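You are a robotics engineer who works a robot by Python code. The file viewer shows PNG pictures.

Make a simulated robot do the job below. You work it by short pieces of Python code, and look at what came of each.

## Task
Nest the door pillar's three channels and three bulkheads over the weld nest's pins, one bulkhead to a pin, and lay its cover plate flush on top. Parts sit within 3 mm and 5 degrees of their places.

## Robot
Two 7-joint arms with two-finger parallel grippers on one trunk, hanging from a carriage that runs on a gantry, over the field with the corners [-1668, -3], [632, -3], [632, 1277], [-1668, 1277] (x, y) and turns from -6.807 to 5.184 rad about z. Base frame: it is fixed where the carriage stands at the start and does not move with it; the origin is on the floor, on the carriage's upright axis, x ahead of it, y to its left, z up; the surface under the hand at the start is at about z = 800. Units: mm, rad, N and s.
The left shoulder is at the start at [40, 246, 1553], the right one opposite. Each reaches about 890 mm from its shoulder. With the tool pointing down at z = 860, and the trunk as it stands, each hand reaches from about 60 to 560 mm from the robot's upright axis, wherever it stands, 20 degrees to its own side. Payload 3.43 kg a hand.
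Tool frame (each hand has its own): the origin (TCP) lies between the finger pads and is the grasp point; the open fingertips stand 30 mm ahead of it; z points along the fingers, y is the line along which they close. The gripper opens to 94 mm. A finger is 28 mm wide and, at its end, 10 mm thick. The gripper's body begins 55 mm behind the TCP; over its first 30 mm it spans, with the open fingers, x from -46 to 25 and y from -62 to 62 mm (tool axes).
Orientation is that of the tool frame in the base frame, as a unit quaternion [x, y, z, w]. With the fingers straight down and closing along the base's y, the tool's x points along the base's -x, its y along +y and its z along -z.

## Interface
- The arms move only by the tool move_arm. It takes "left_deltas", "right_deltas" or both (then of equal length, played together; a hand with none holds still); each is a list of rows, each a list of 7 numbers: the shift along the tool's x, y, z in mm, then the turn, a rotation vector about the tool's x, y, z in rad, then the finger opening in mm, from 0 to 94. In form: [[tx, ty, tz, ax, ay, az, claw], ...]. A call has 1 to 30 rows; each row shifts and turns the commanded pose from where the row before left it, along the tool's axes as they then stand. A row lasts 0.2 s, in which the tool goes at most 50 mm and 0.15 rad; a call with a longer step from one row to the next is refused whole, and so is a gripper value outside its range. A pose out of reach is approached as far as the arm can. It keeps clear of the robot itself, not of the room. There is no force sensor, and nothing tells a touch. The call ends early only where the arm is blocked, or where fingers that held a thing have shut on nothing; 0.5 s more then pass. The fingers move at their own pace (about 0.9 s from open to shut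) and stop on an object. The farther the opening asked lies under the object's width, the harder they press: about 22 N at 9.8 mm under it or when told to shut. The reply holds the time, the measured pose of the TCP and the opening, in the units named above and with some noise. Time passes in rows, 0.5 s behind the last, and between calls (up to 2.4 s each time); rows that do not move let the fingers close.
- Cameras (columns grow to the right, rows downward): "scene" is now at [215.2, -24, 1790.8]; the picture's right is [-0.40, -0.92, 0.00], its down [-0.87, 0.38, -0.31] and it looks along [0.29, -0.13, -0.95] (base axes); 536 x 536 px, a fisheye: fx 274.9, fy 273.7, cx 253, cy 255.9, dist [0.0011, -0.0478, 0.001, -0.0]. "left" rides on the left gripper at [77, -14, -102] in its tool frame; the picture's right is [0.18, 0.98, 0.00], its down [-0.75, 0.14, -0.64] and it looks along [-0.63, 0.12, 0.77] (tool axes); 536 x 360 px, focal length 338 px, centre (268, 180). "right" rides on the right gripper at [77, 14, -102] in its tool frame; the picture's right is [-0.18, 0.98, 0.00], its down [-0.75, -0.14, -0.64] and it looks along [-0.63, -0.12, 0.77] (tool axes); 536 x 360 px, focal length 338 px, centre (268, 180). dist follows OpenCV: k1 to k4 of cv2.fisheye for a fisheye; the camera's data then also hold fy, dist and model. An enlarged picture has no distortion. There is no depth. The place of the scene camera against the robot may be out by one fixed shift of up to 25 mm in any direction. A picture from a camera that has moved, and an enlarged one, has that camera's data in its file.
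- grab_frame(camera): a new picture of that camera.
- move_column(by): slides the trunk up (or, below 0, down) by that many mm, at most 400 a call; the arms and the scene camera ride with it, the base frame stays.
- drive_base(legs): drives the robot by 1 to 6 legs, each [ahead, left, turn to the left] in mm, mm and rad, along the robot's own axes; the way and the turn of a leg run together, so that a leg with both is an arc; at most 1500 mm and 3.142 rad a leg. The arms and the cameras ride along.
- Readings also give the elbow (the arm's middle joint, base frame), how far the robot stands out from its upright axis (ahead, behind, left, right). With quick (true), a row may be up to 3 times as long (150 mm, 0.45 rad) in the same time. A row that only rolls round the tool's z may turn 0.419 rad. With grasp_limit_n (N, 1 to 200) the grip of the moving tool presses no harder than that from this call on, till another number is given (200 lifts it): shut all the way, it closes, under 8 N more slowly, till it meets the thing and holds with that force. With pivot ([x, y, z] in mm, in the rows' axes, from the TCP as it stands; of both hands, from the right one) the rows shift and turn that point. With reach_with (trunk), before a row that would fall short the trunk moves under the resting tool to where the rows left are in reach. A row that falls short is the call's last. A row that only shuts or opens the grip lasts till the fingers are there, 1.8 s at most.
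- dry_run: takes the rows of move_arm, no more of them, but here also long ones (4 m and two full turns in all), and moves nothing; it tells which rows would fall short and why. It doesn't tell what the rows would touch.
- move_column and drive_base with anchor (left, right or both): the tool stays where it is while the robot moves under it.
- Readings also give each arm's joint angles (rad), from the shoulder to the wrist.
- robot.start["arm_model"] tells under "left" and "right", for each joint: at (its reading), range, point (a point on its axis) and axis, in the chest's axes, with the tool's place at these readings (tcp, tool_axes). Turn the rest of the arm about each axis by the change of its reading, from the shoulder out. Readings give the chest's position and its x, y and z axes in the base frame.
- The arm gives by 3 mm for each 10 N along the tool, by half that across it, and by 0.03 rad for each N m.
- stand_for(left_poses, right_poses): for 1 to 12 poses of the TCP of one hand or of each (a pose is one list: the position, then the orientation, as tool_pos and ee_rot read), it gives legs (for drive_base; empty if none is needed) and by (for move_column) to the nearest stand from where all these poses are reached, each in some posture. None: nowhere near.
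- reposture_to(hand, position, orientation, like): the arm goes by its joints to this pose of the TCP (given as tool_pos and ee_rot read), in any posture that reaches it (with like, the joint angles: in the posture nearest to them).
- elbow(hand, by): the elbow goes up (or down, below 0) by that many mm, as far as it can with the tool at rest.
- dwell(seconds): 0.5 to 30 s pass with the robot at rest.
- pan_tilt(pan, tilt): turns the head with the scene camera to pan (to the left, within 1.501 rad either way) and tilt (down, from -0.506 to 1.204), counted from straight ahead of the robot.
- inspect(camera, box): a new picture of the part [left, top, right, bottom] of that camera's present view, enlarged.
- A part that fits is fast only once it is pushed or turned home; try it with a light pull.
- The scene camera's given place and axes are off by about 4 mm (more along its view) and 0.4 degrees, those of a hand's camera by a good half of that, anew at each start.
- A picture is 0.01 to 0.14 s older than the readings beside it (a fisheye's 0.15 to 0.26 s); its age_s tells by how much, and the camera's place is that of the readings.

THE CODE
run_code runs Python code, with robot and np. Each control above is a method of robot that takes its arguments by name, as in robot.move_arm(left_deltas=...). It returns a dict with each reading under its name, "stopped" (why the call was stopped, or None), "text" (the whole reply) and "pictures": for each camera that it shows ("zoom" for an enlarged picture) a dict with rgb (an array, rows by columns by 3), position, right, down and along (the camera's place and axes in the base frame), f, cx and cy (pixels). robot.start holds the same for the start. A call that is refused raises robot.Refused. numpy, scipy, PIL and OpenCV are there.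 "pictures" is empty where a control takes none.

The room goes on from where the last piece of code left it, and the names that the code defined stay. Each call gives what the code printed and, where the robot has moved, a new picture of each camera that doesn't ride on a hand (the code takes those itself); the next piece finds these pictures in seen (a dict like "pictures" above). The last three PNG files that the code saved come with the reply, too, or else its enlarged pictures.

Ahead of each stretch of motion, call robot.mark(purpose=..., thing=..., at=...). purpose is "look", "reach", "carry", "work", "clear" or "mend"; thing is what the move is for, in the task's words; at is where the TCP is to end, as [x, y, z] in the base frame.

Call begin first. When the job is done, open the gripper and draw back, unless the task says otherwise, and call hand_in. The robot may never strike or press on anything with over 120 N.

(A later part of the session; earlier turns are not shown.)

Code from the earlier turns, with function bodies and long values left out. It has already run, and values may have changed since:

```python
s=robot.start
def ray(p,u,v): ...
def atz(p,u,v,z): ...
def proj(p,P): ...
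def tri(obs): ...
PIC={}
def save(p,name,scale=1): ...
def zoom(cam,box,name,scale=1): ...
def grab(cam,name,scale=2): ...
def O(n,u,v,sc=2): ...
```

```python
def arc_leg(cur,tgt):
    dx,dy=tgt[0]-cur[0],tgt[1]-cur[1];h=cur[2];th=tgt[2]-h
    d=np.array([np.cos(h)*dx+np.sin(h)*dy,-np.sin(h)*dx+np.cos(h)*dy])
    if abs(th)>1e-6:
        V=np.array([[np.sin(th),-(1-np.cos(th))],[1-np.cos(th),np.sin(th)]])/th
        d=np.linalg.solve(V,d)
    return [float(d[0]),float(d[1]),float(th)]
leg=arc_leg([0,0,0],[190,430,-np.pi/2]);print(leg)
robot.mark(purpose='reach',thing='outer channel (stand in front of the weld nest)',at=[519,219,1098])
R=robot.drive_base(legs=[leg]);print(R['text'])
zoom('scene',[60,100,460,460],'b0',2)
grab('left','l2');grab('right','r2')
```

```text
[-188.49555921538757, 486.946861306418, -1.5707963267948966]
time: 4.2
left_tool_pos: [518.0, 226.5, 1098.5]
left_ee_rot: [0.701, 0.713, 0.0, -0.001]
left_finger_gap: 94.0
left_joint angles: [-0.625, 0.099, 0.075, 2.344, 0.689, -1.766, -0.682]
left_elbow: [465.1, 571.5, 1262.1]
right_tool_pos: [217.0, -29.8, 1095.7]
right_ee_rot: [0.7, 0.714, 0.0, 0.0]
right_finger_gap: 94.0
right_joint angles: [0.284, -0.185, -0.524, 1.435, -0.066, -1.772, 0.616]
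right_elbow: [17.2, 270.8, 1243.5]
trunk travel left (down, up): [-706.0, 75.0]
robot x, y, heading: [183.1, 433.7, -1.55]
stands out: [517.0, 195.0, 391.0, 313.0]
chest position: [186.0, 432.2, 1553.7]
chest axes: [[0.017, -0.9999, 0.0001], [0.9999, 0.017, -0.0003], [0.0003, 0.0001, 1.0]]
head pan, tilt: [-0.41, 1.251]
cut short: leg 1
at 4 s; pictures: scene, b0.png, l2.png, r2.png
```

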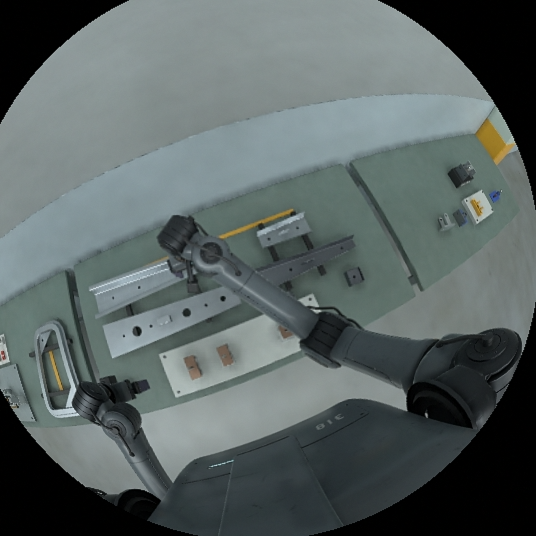

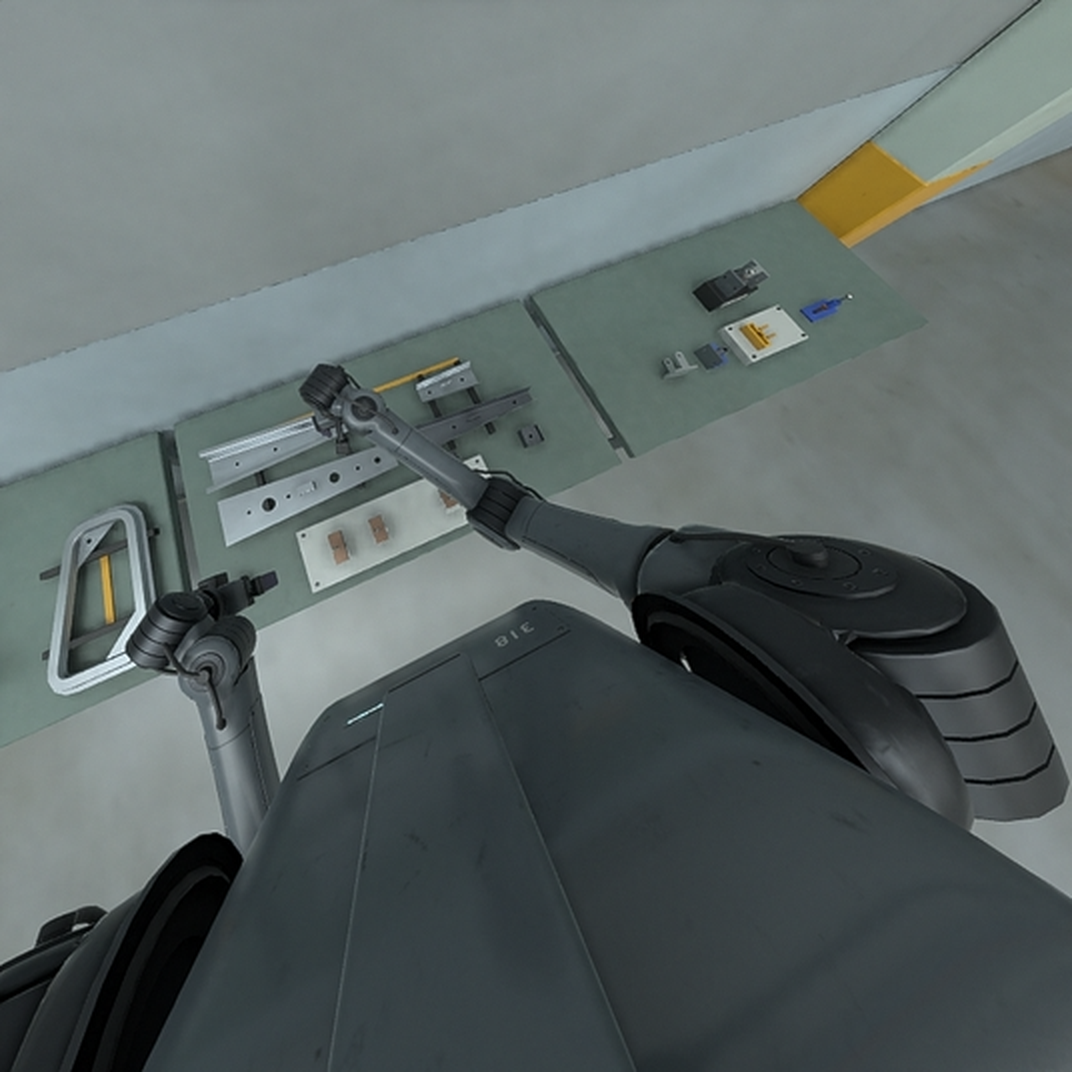

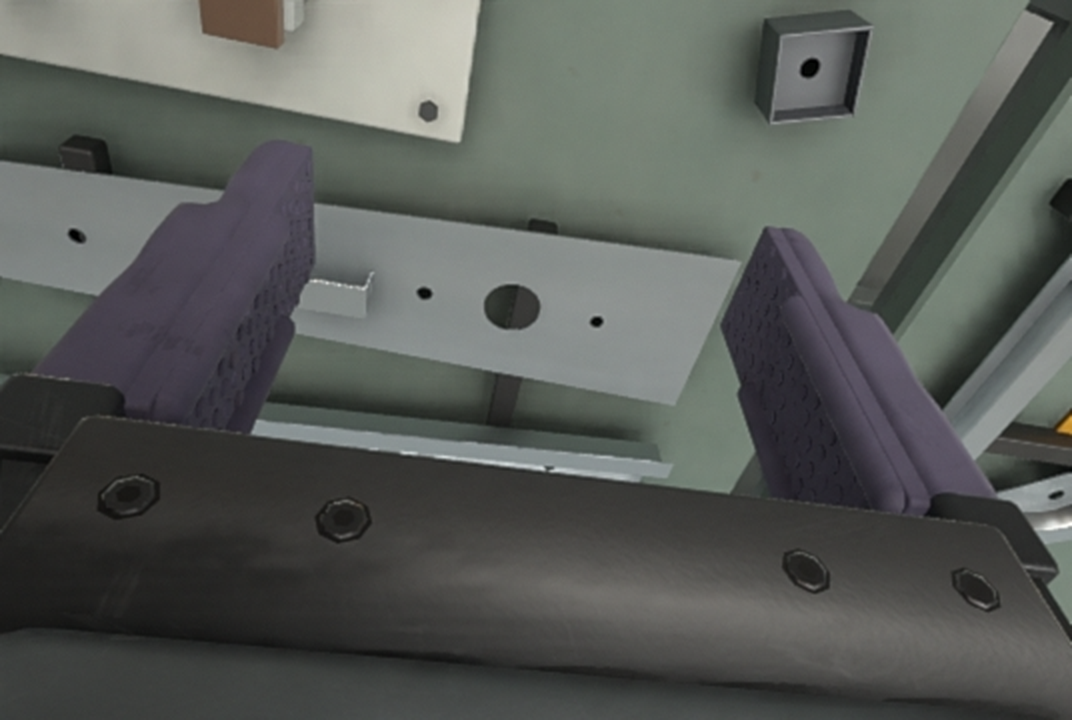

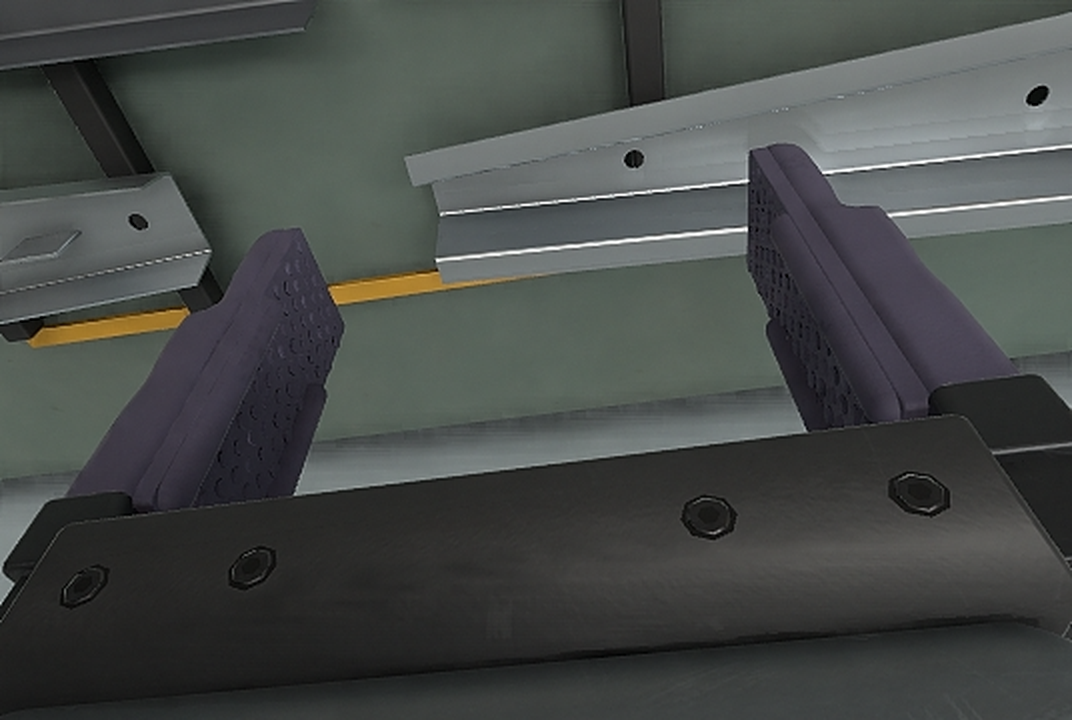

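```python
PIC['s1']=seen['scene']
def zoomat(P,half,name,scale=2,ref=None):
    ref=ref or robot.grab_frame(camera='scene')['pictures']['scene']
    u,v=proj(ref,P)
    return zoom('scene',[u-half,v-half,u+half,v+half],name,scale)
zoom('scene',[85,260,185,360],'b1',2)
zoom('scene',[250,200,370,300],'b2',2)
zoom('scene',[160,325,245,400],'b3',2)
```

```text
at 4 s; pictures: b1.png, b2.png, b3.png
```

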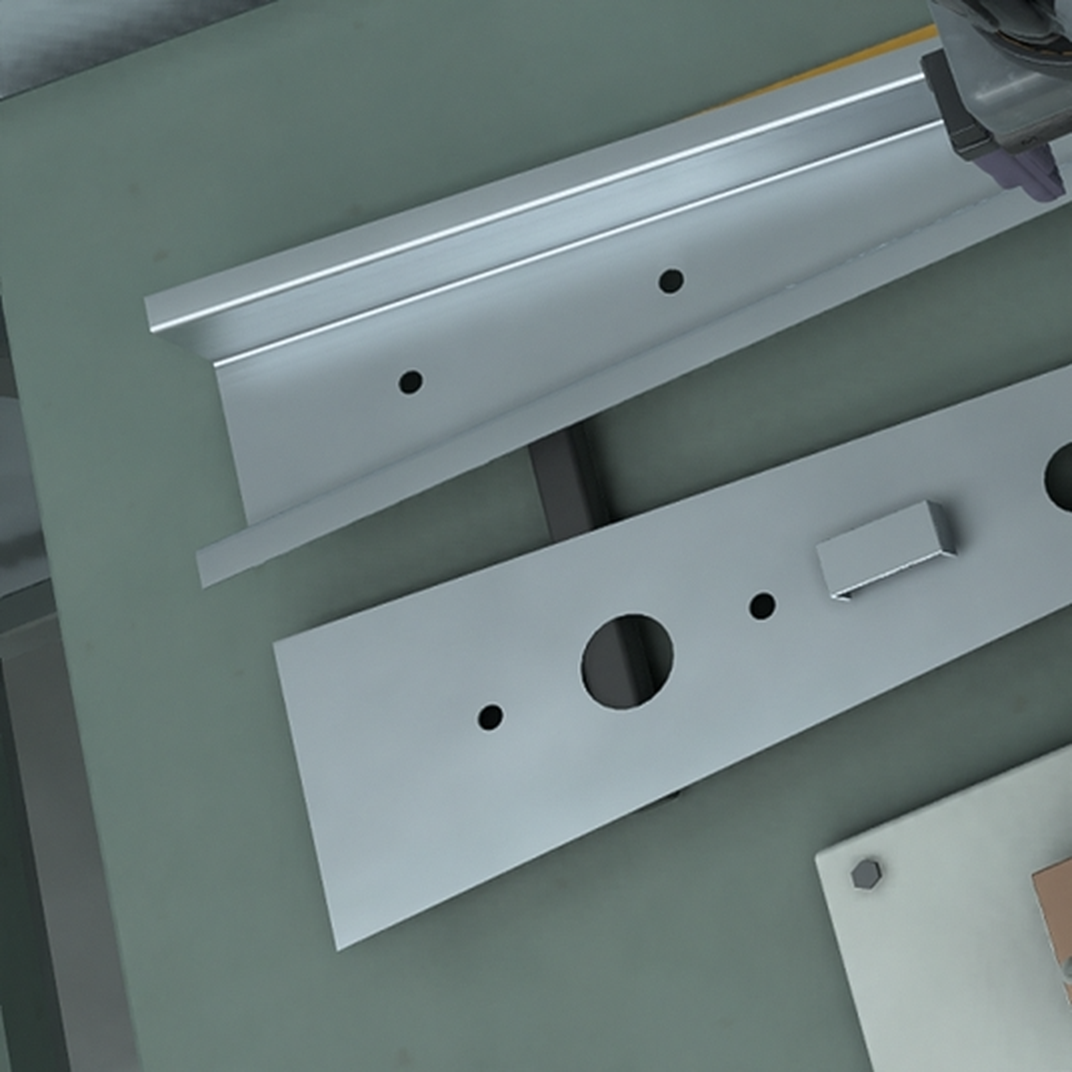

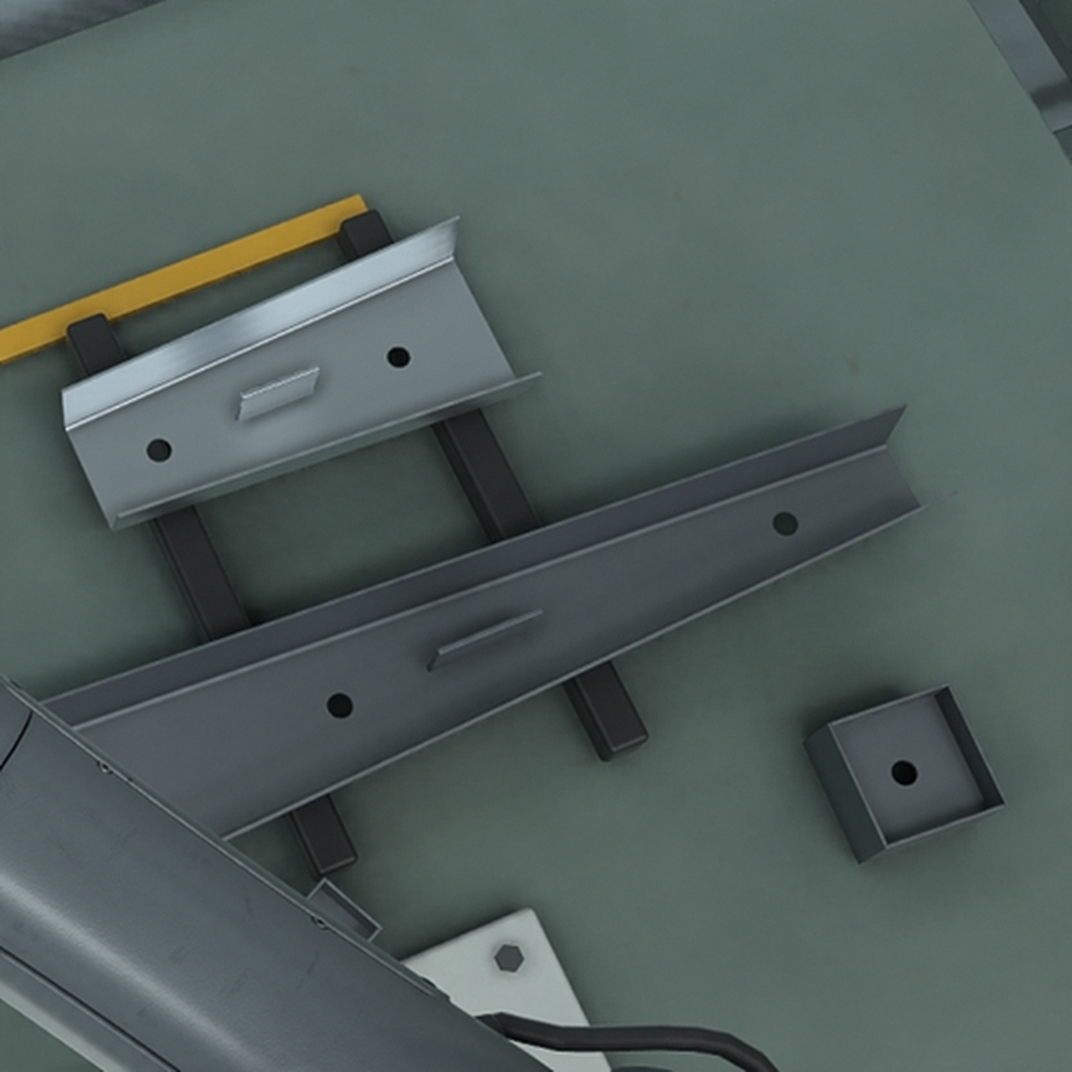

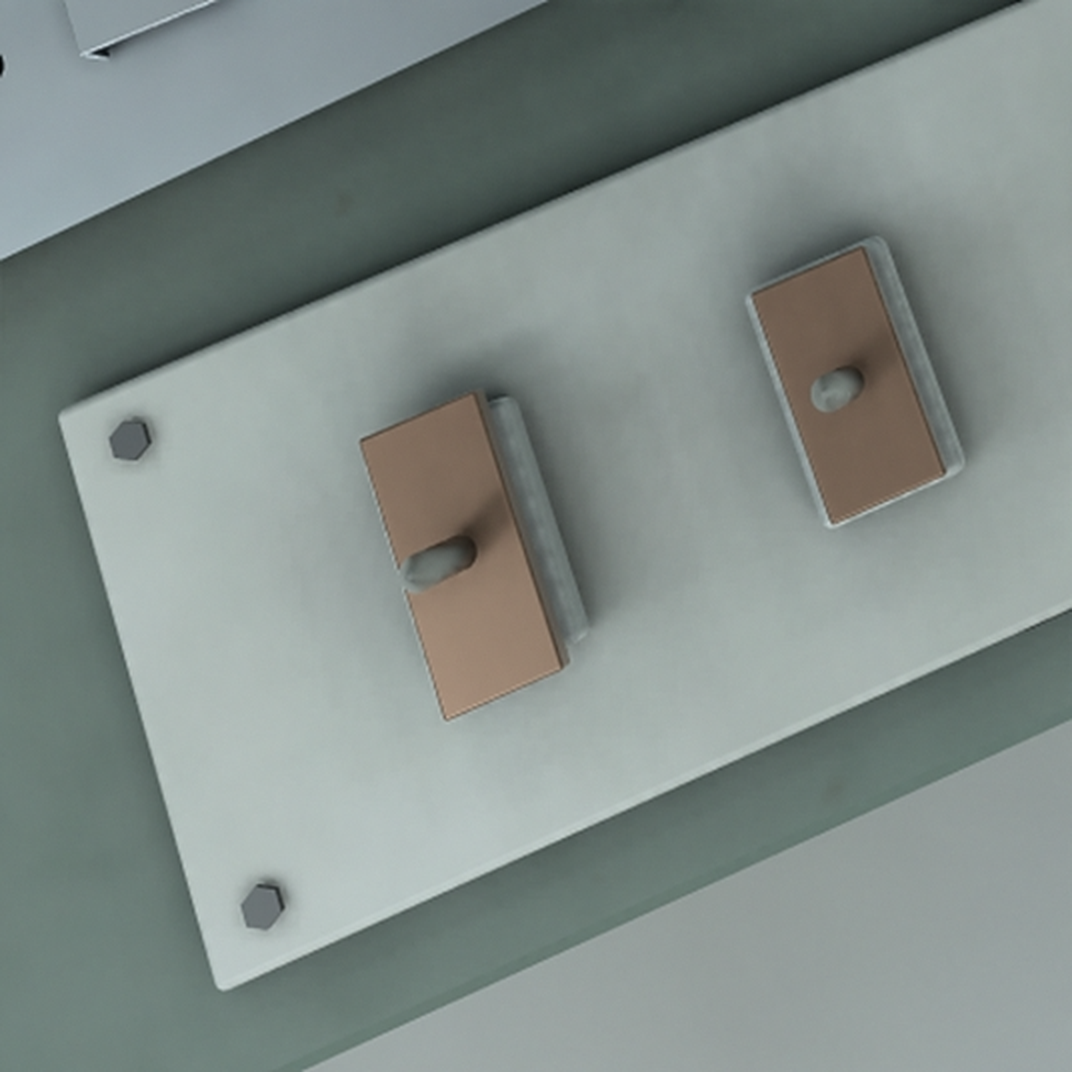

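```python
zoom('scene',[255,203,315,257],'b4',2)
zoom('scene',[305,228,370,293],'b5',2)
zoom('right',[190,40,340,150],'r3',2)
```

```text
at 4 s; pictures: b4.png, b5.png, r3.png
```

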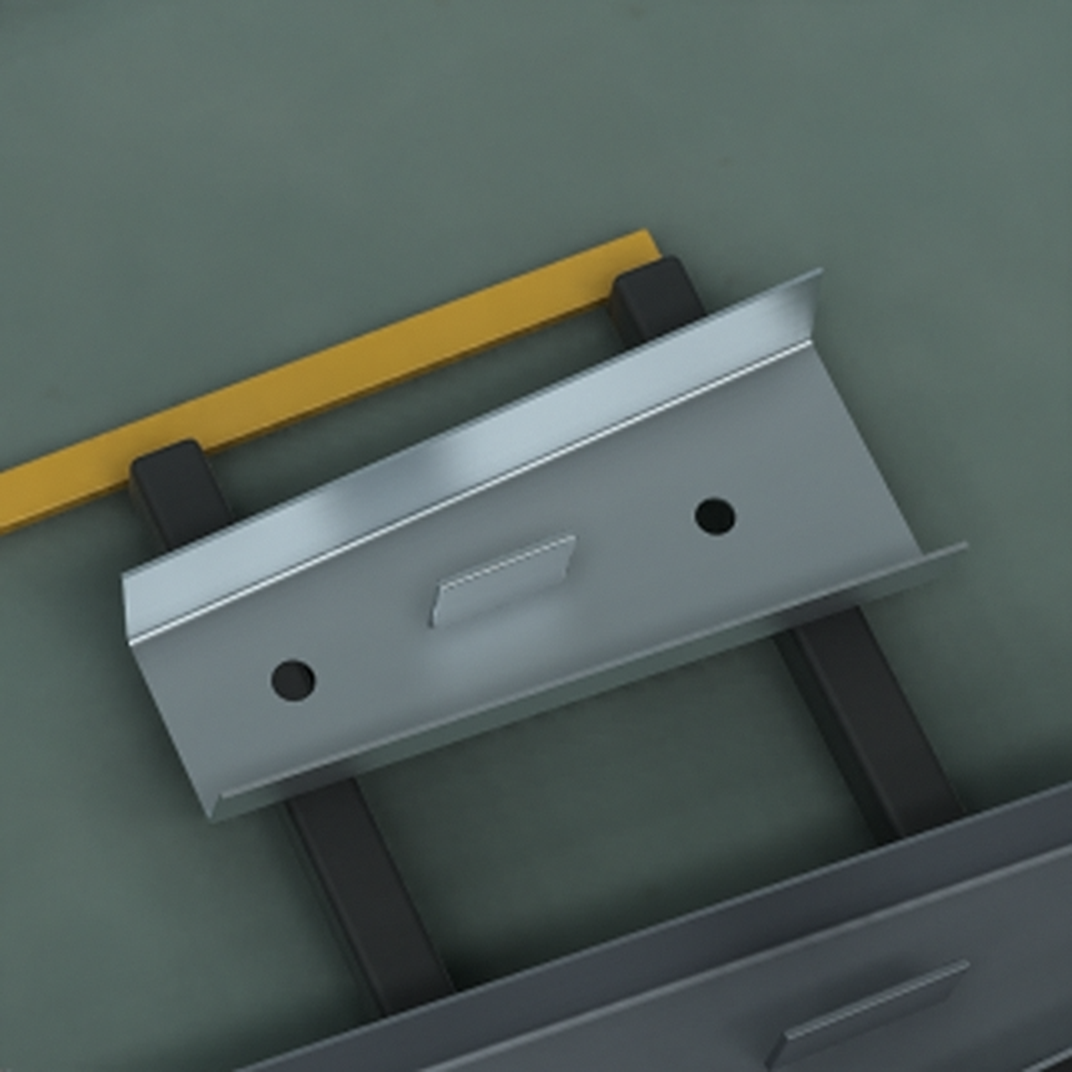

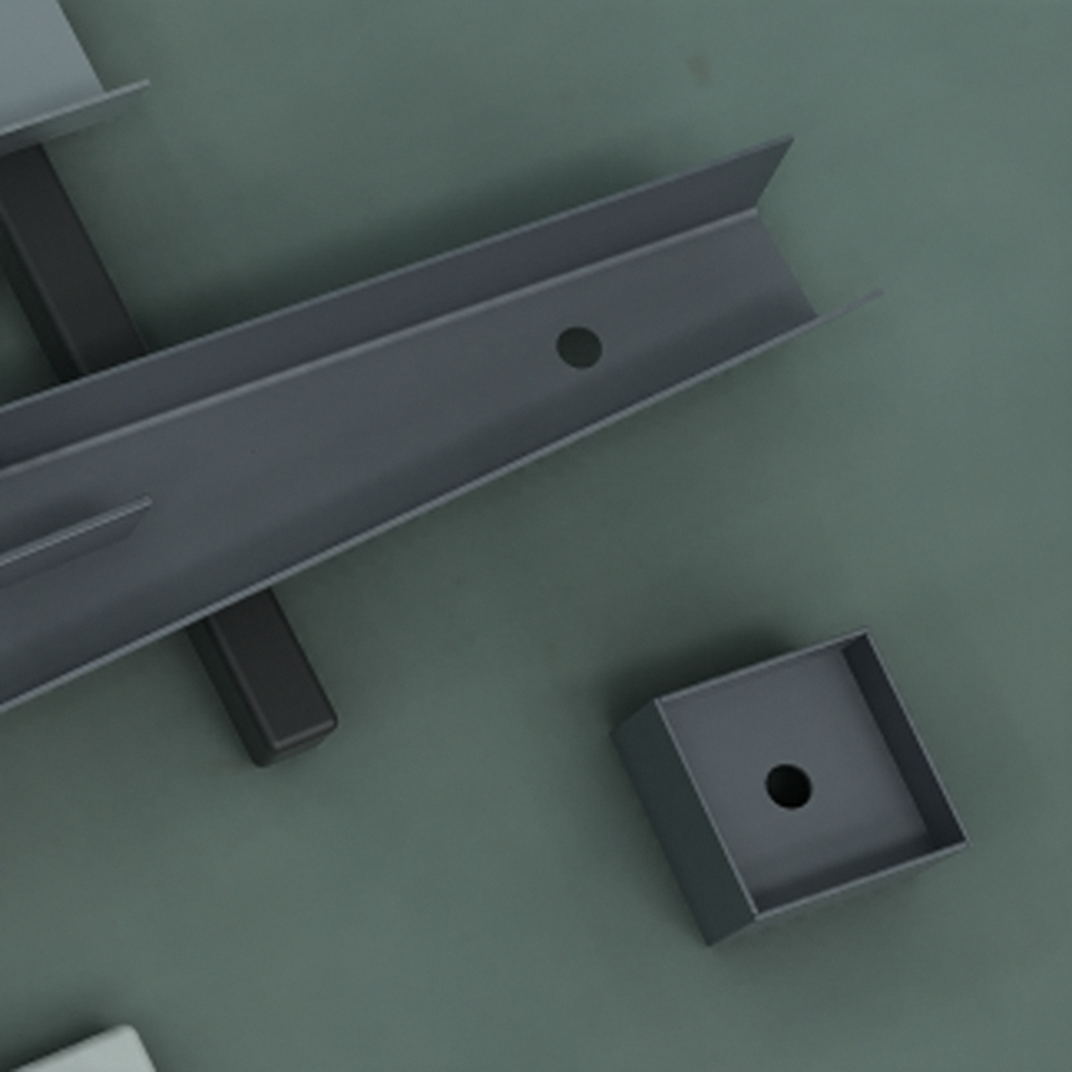

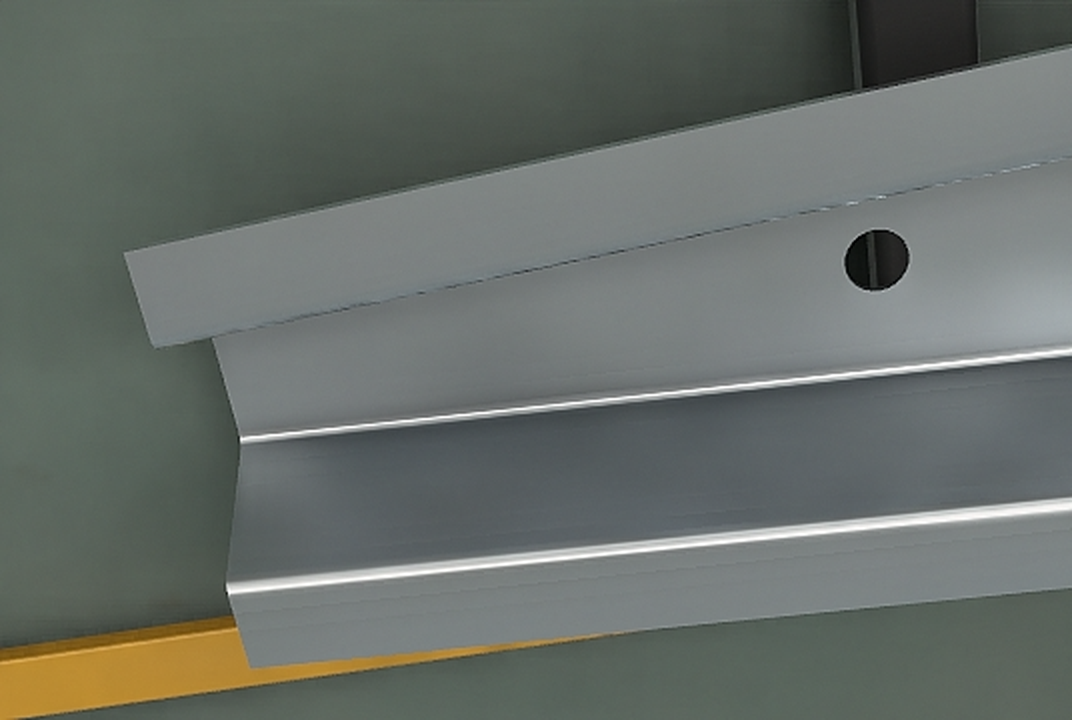

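```python
zoom('scene',[258,240,322,295],'b6',2)
zoom('right',[0,70,140,180],'r4',2)
zoom('left',[140,0,450,210],'l3',2)
```

```text
at 4 s; pictures: b6.png, r4.png, l3.png
```

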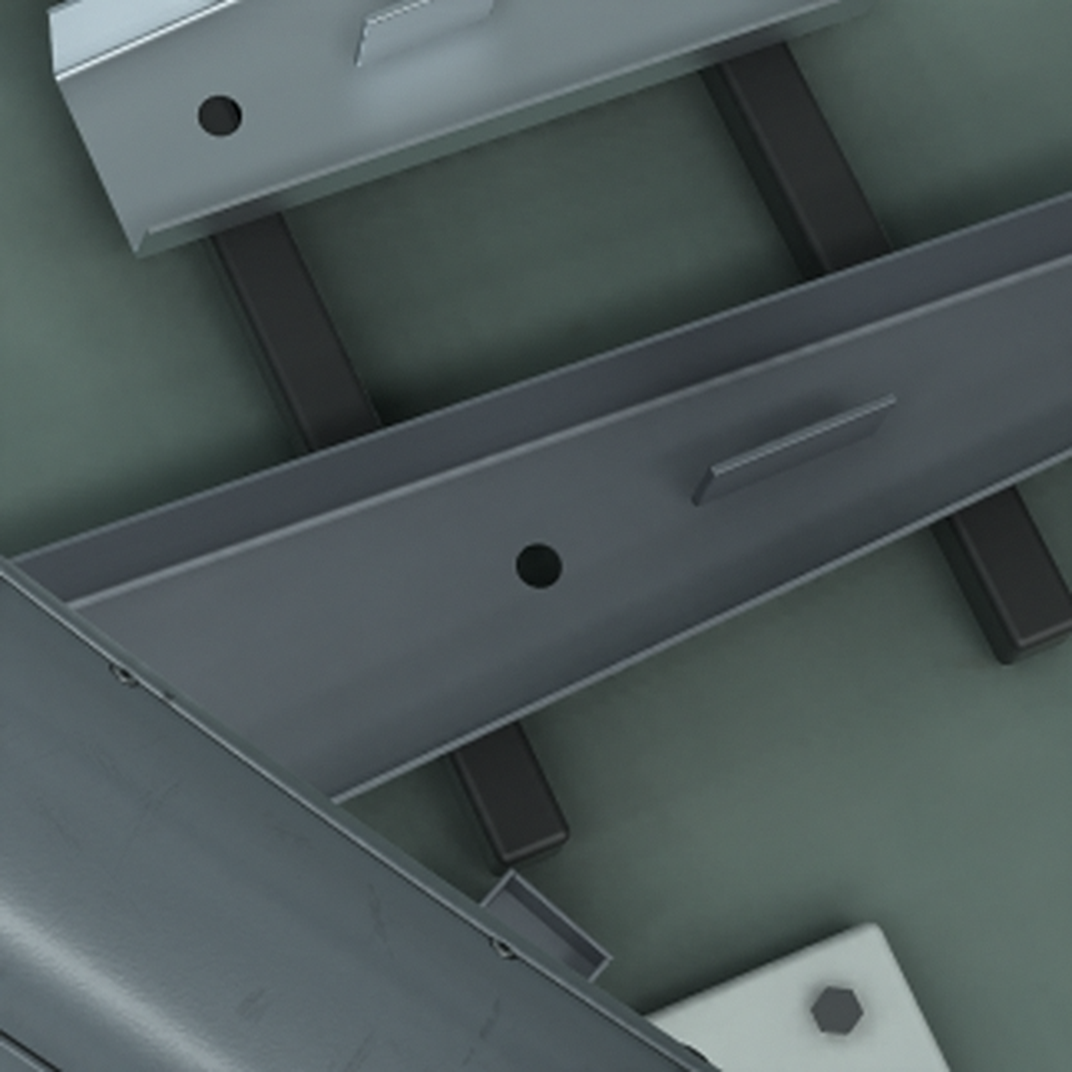

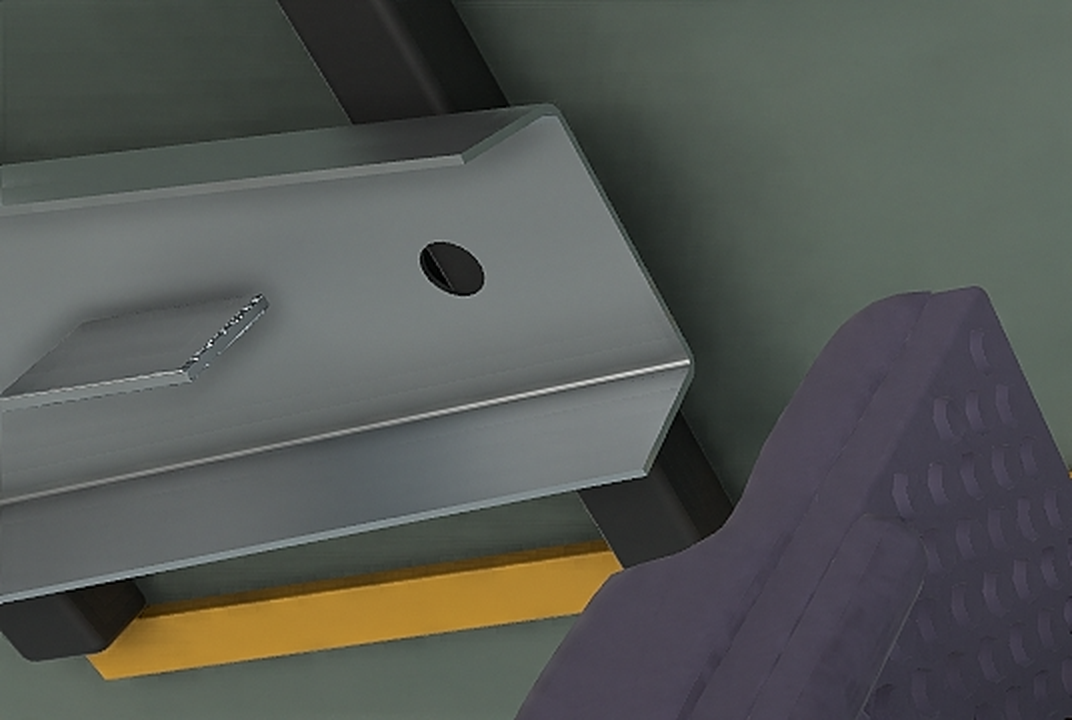

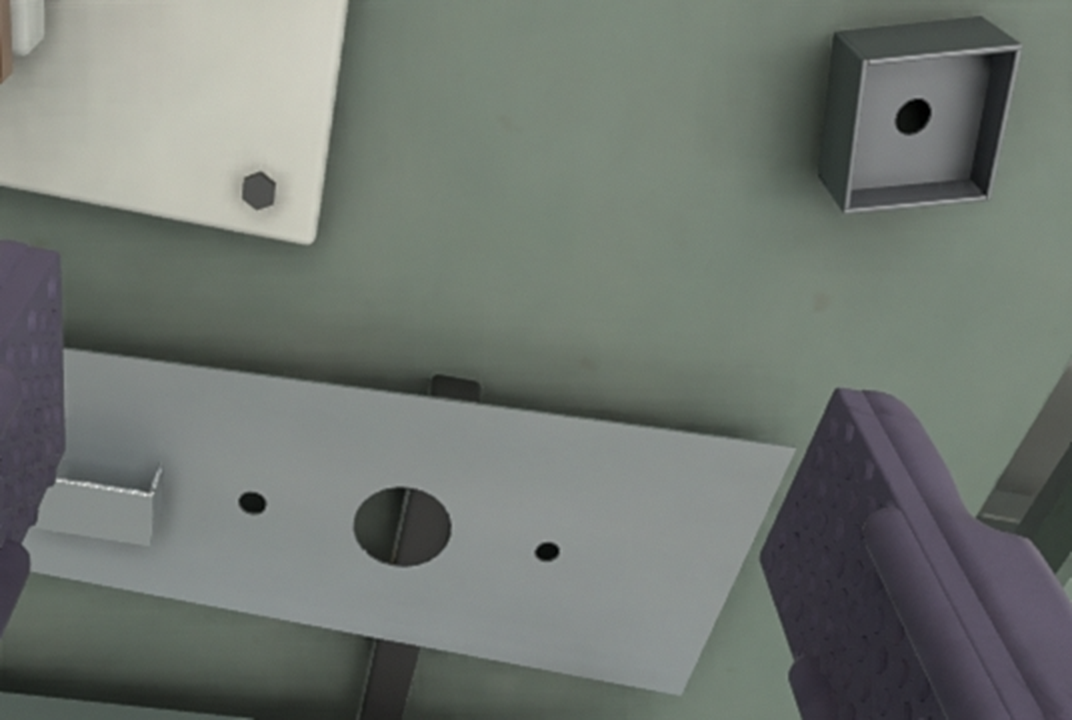

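```python
zoom('scene',[175,270,255,335],'b7',2)
zoom('scene',[110,360,160,410],'b8',2)
zoom('scene',[262,305,312,355],'b9',2)
for n in ['b1','b8','l2','l3','r2','r3']:
    print(n,{k:v for k,v in PIC[n].items() if k!='rgb'})
```

```text
b1 {'position': array([ 165.6,  217.3, 1790.8]), 'right': array([-9.236e-01,  3.833e-01,  2.000e-04]), 'down': array([ 0.3639,  0.8769, -0.314 ]), 'along': array([-0.1206, -0.2899, -0.9494]), 'f': 1059.6, 'cx': 803.6, 'cy': 9.5, 'age_s': 0.196}
b8 {'position': array([ 165.6,  217.3, 1790.8]), 'right': array([-9.236e-01,  3.833e-01,  2.000e-04]), 'down': array([ 0.3639,  0.8769, -0.314 ]), 'along': array([-0.1206, -0.2899, -0.9494]), 'f': 1744.4, 'cx': 1177.5, 'cy': -730.2, 'age_s': 0.196}
l2 {'position': array([ 502.2,  303.3, 1201.1]), 'right': array([0.9795, 0.2013, 0.0017]), 'down': array([ 0.1533, -0.7513,  0.642 ]), 'along': array([ 0.1305, -0.6286, -0.7667]), 'f': 337.8, 'cx': 268.0, 'cy': 180.0, 'age_s': 0.106}
l3 {'position': array([ 502.2,  303.3, 1201.1]), 'right': array([0.9795, 0.2013, 0.0017]), 'down': array([ 0.1533, -0.7513,  0.642 ]), 'along': array([ 0.1305, -0.6286, -0.7667]), 'f': 579.2, 'cx': 221.7, 'cy': 308.6, 'age_s': 0.106}
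r2 {'position': array([ 231.2,   47.4, 1196.1]), 'right': array([ 9.859e-01, -1.671e-01,  9.000e-04]), 'down': array([-0.1287, -0.7557,  0.6421]), 'along': array([-0.1066, -0.6332, -0.7666]), 'f': 337.8, 'cx': 268.0, 'cy': 180.0, 'age_s': 0.132}
r3 {'position': array([ 231.2,   47.4, 1196.1]), 'right': array([ 9.859e-01, -1.671e-01,  9.000e-04]), 'down': array([-0.1287, -0.7557,  0.6421]), 'along': array([-0.1066, -0.6332, -0.7666]), 'f': 1105.7, 'cx': 277.8, 'cy': 458.2, 'age_s': 0.132}
at 4 s; pictures: b7.png, b8.png, b9.png
```

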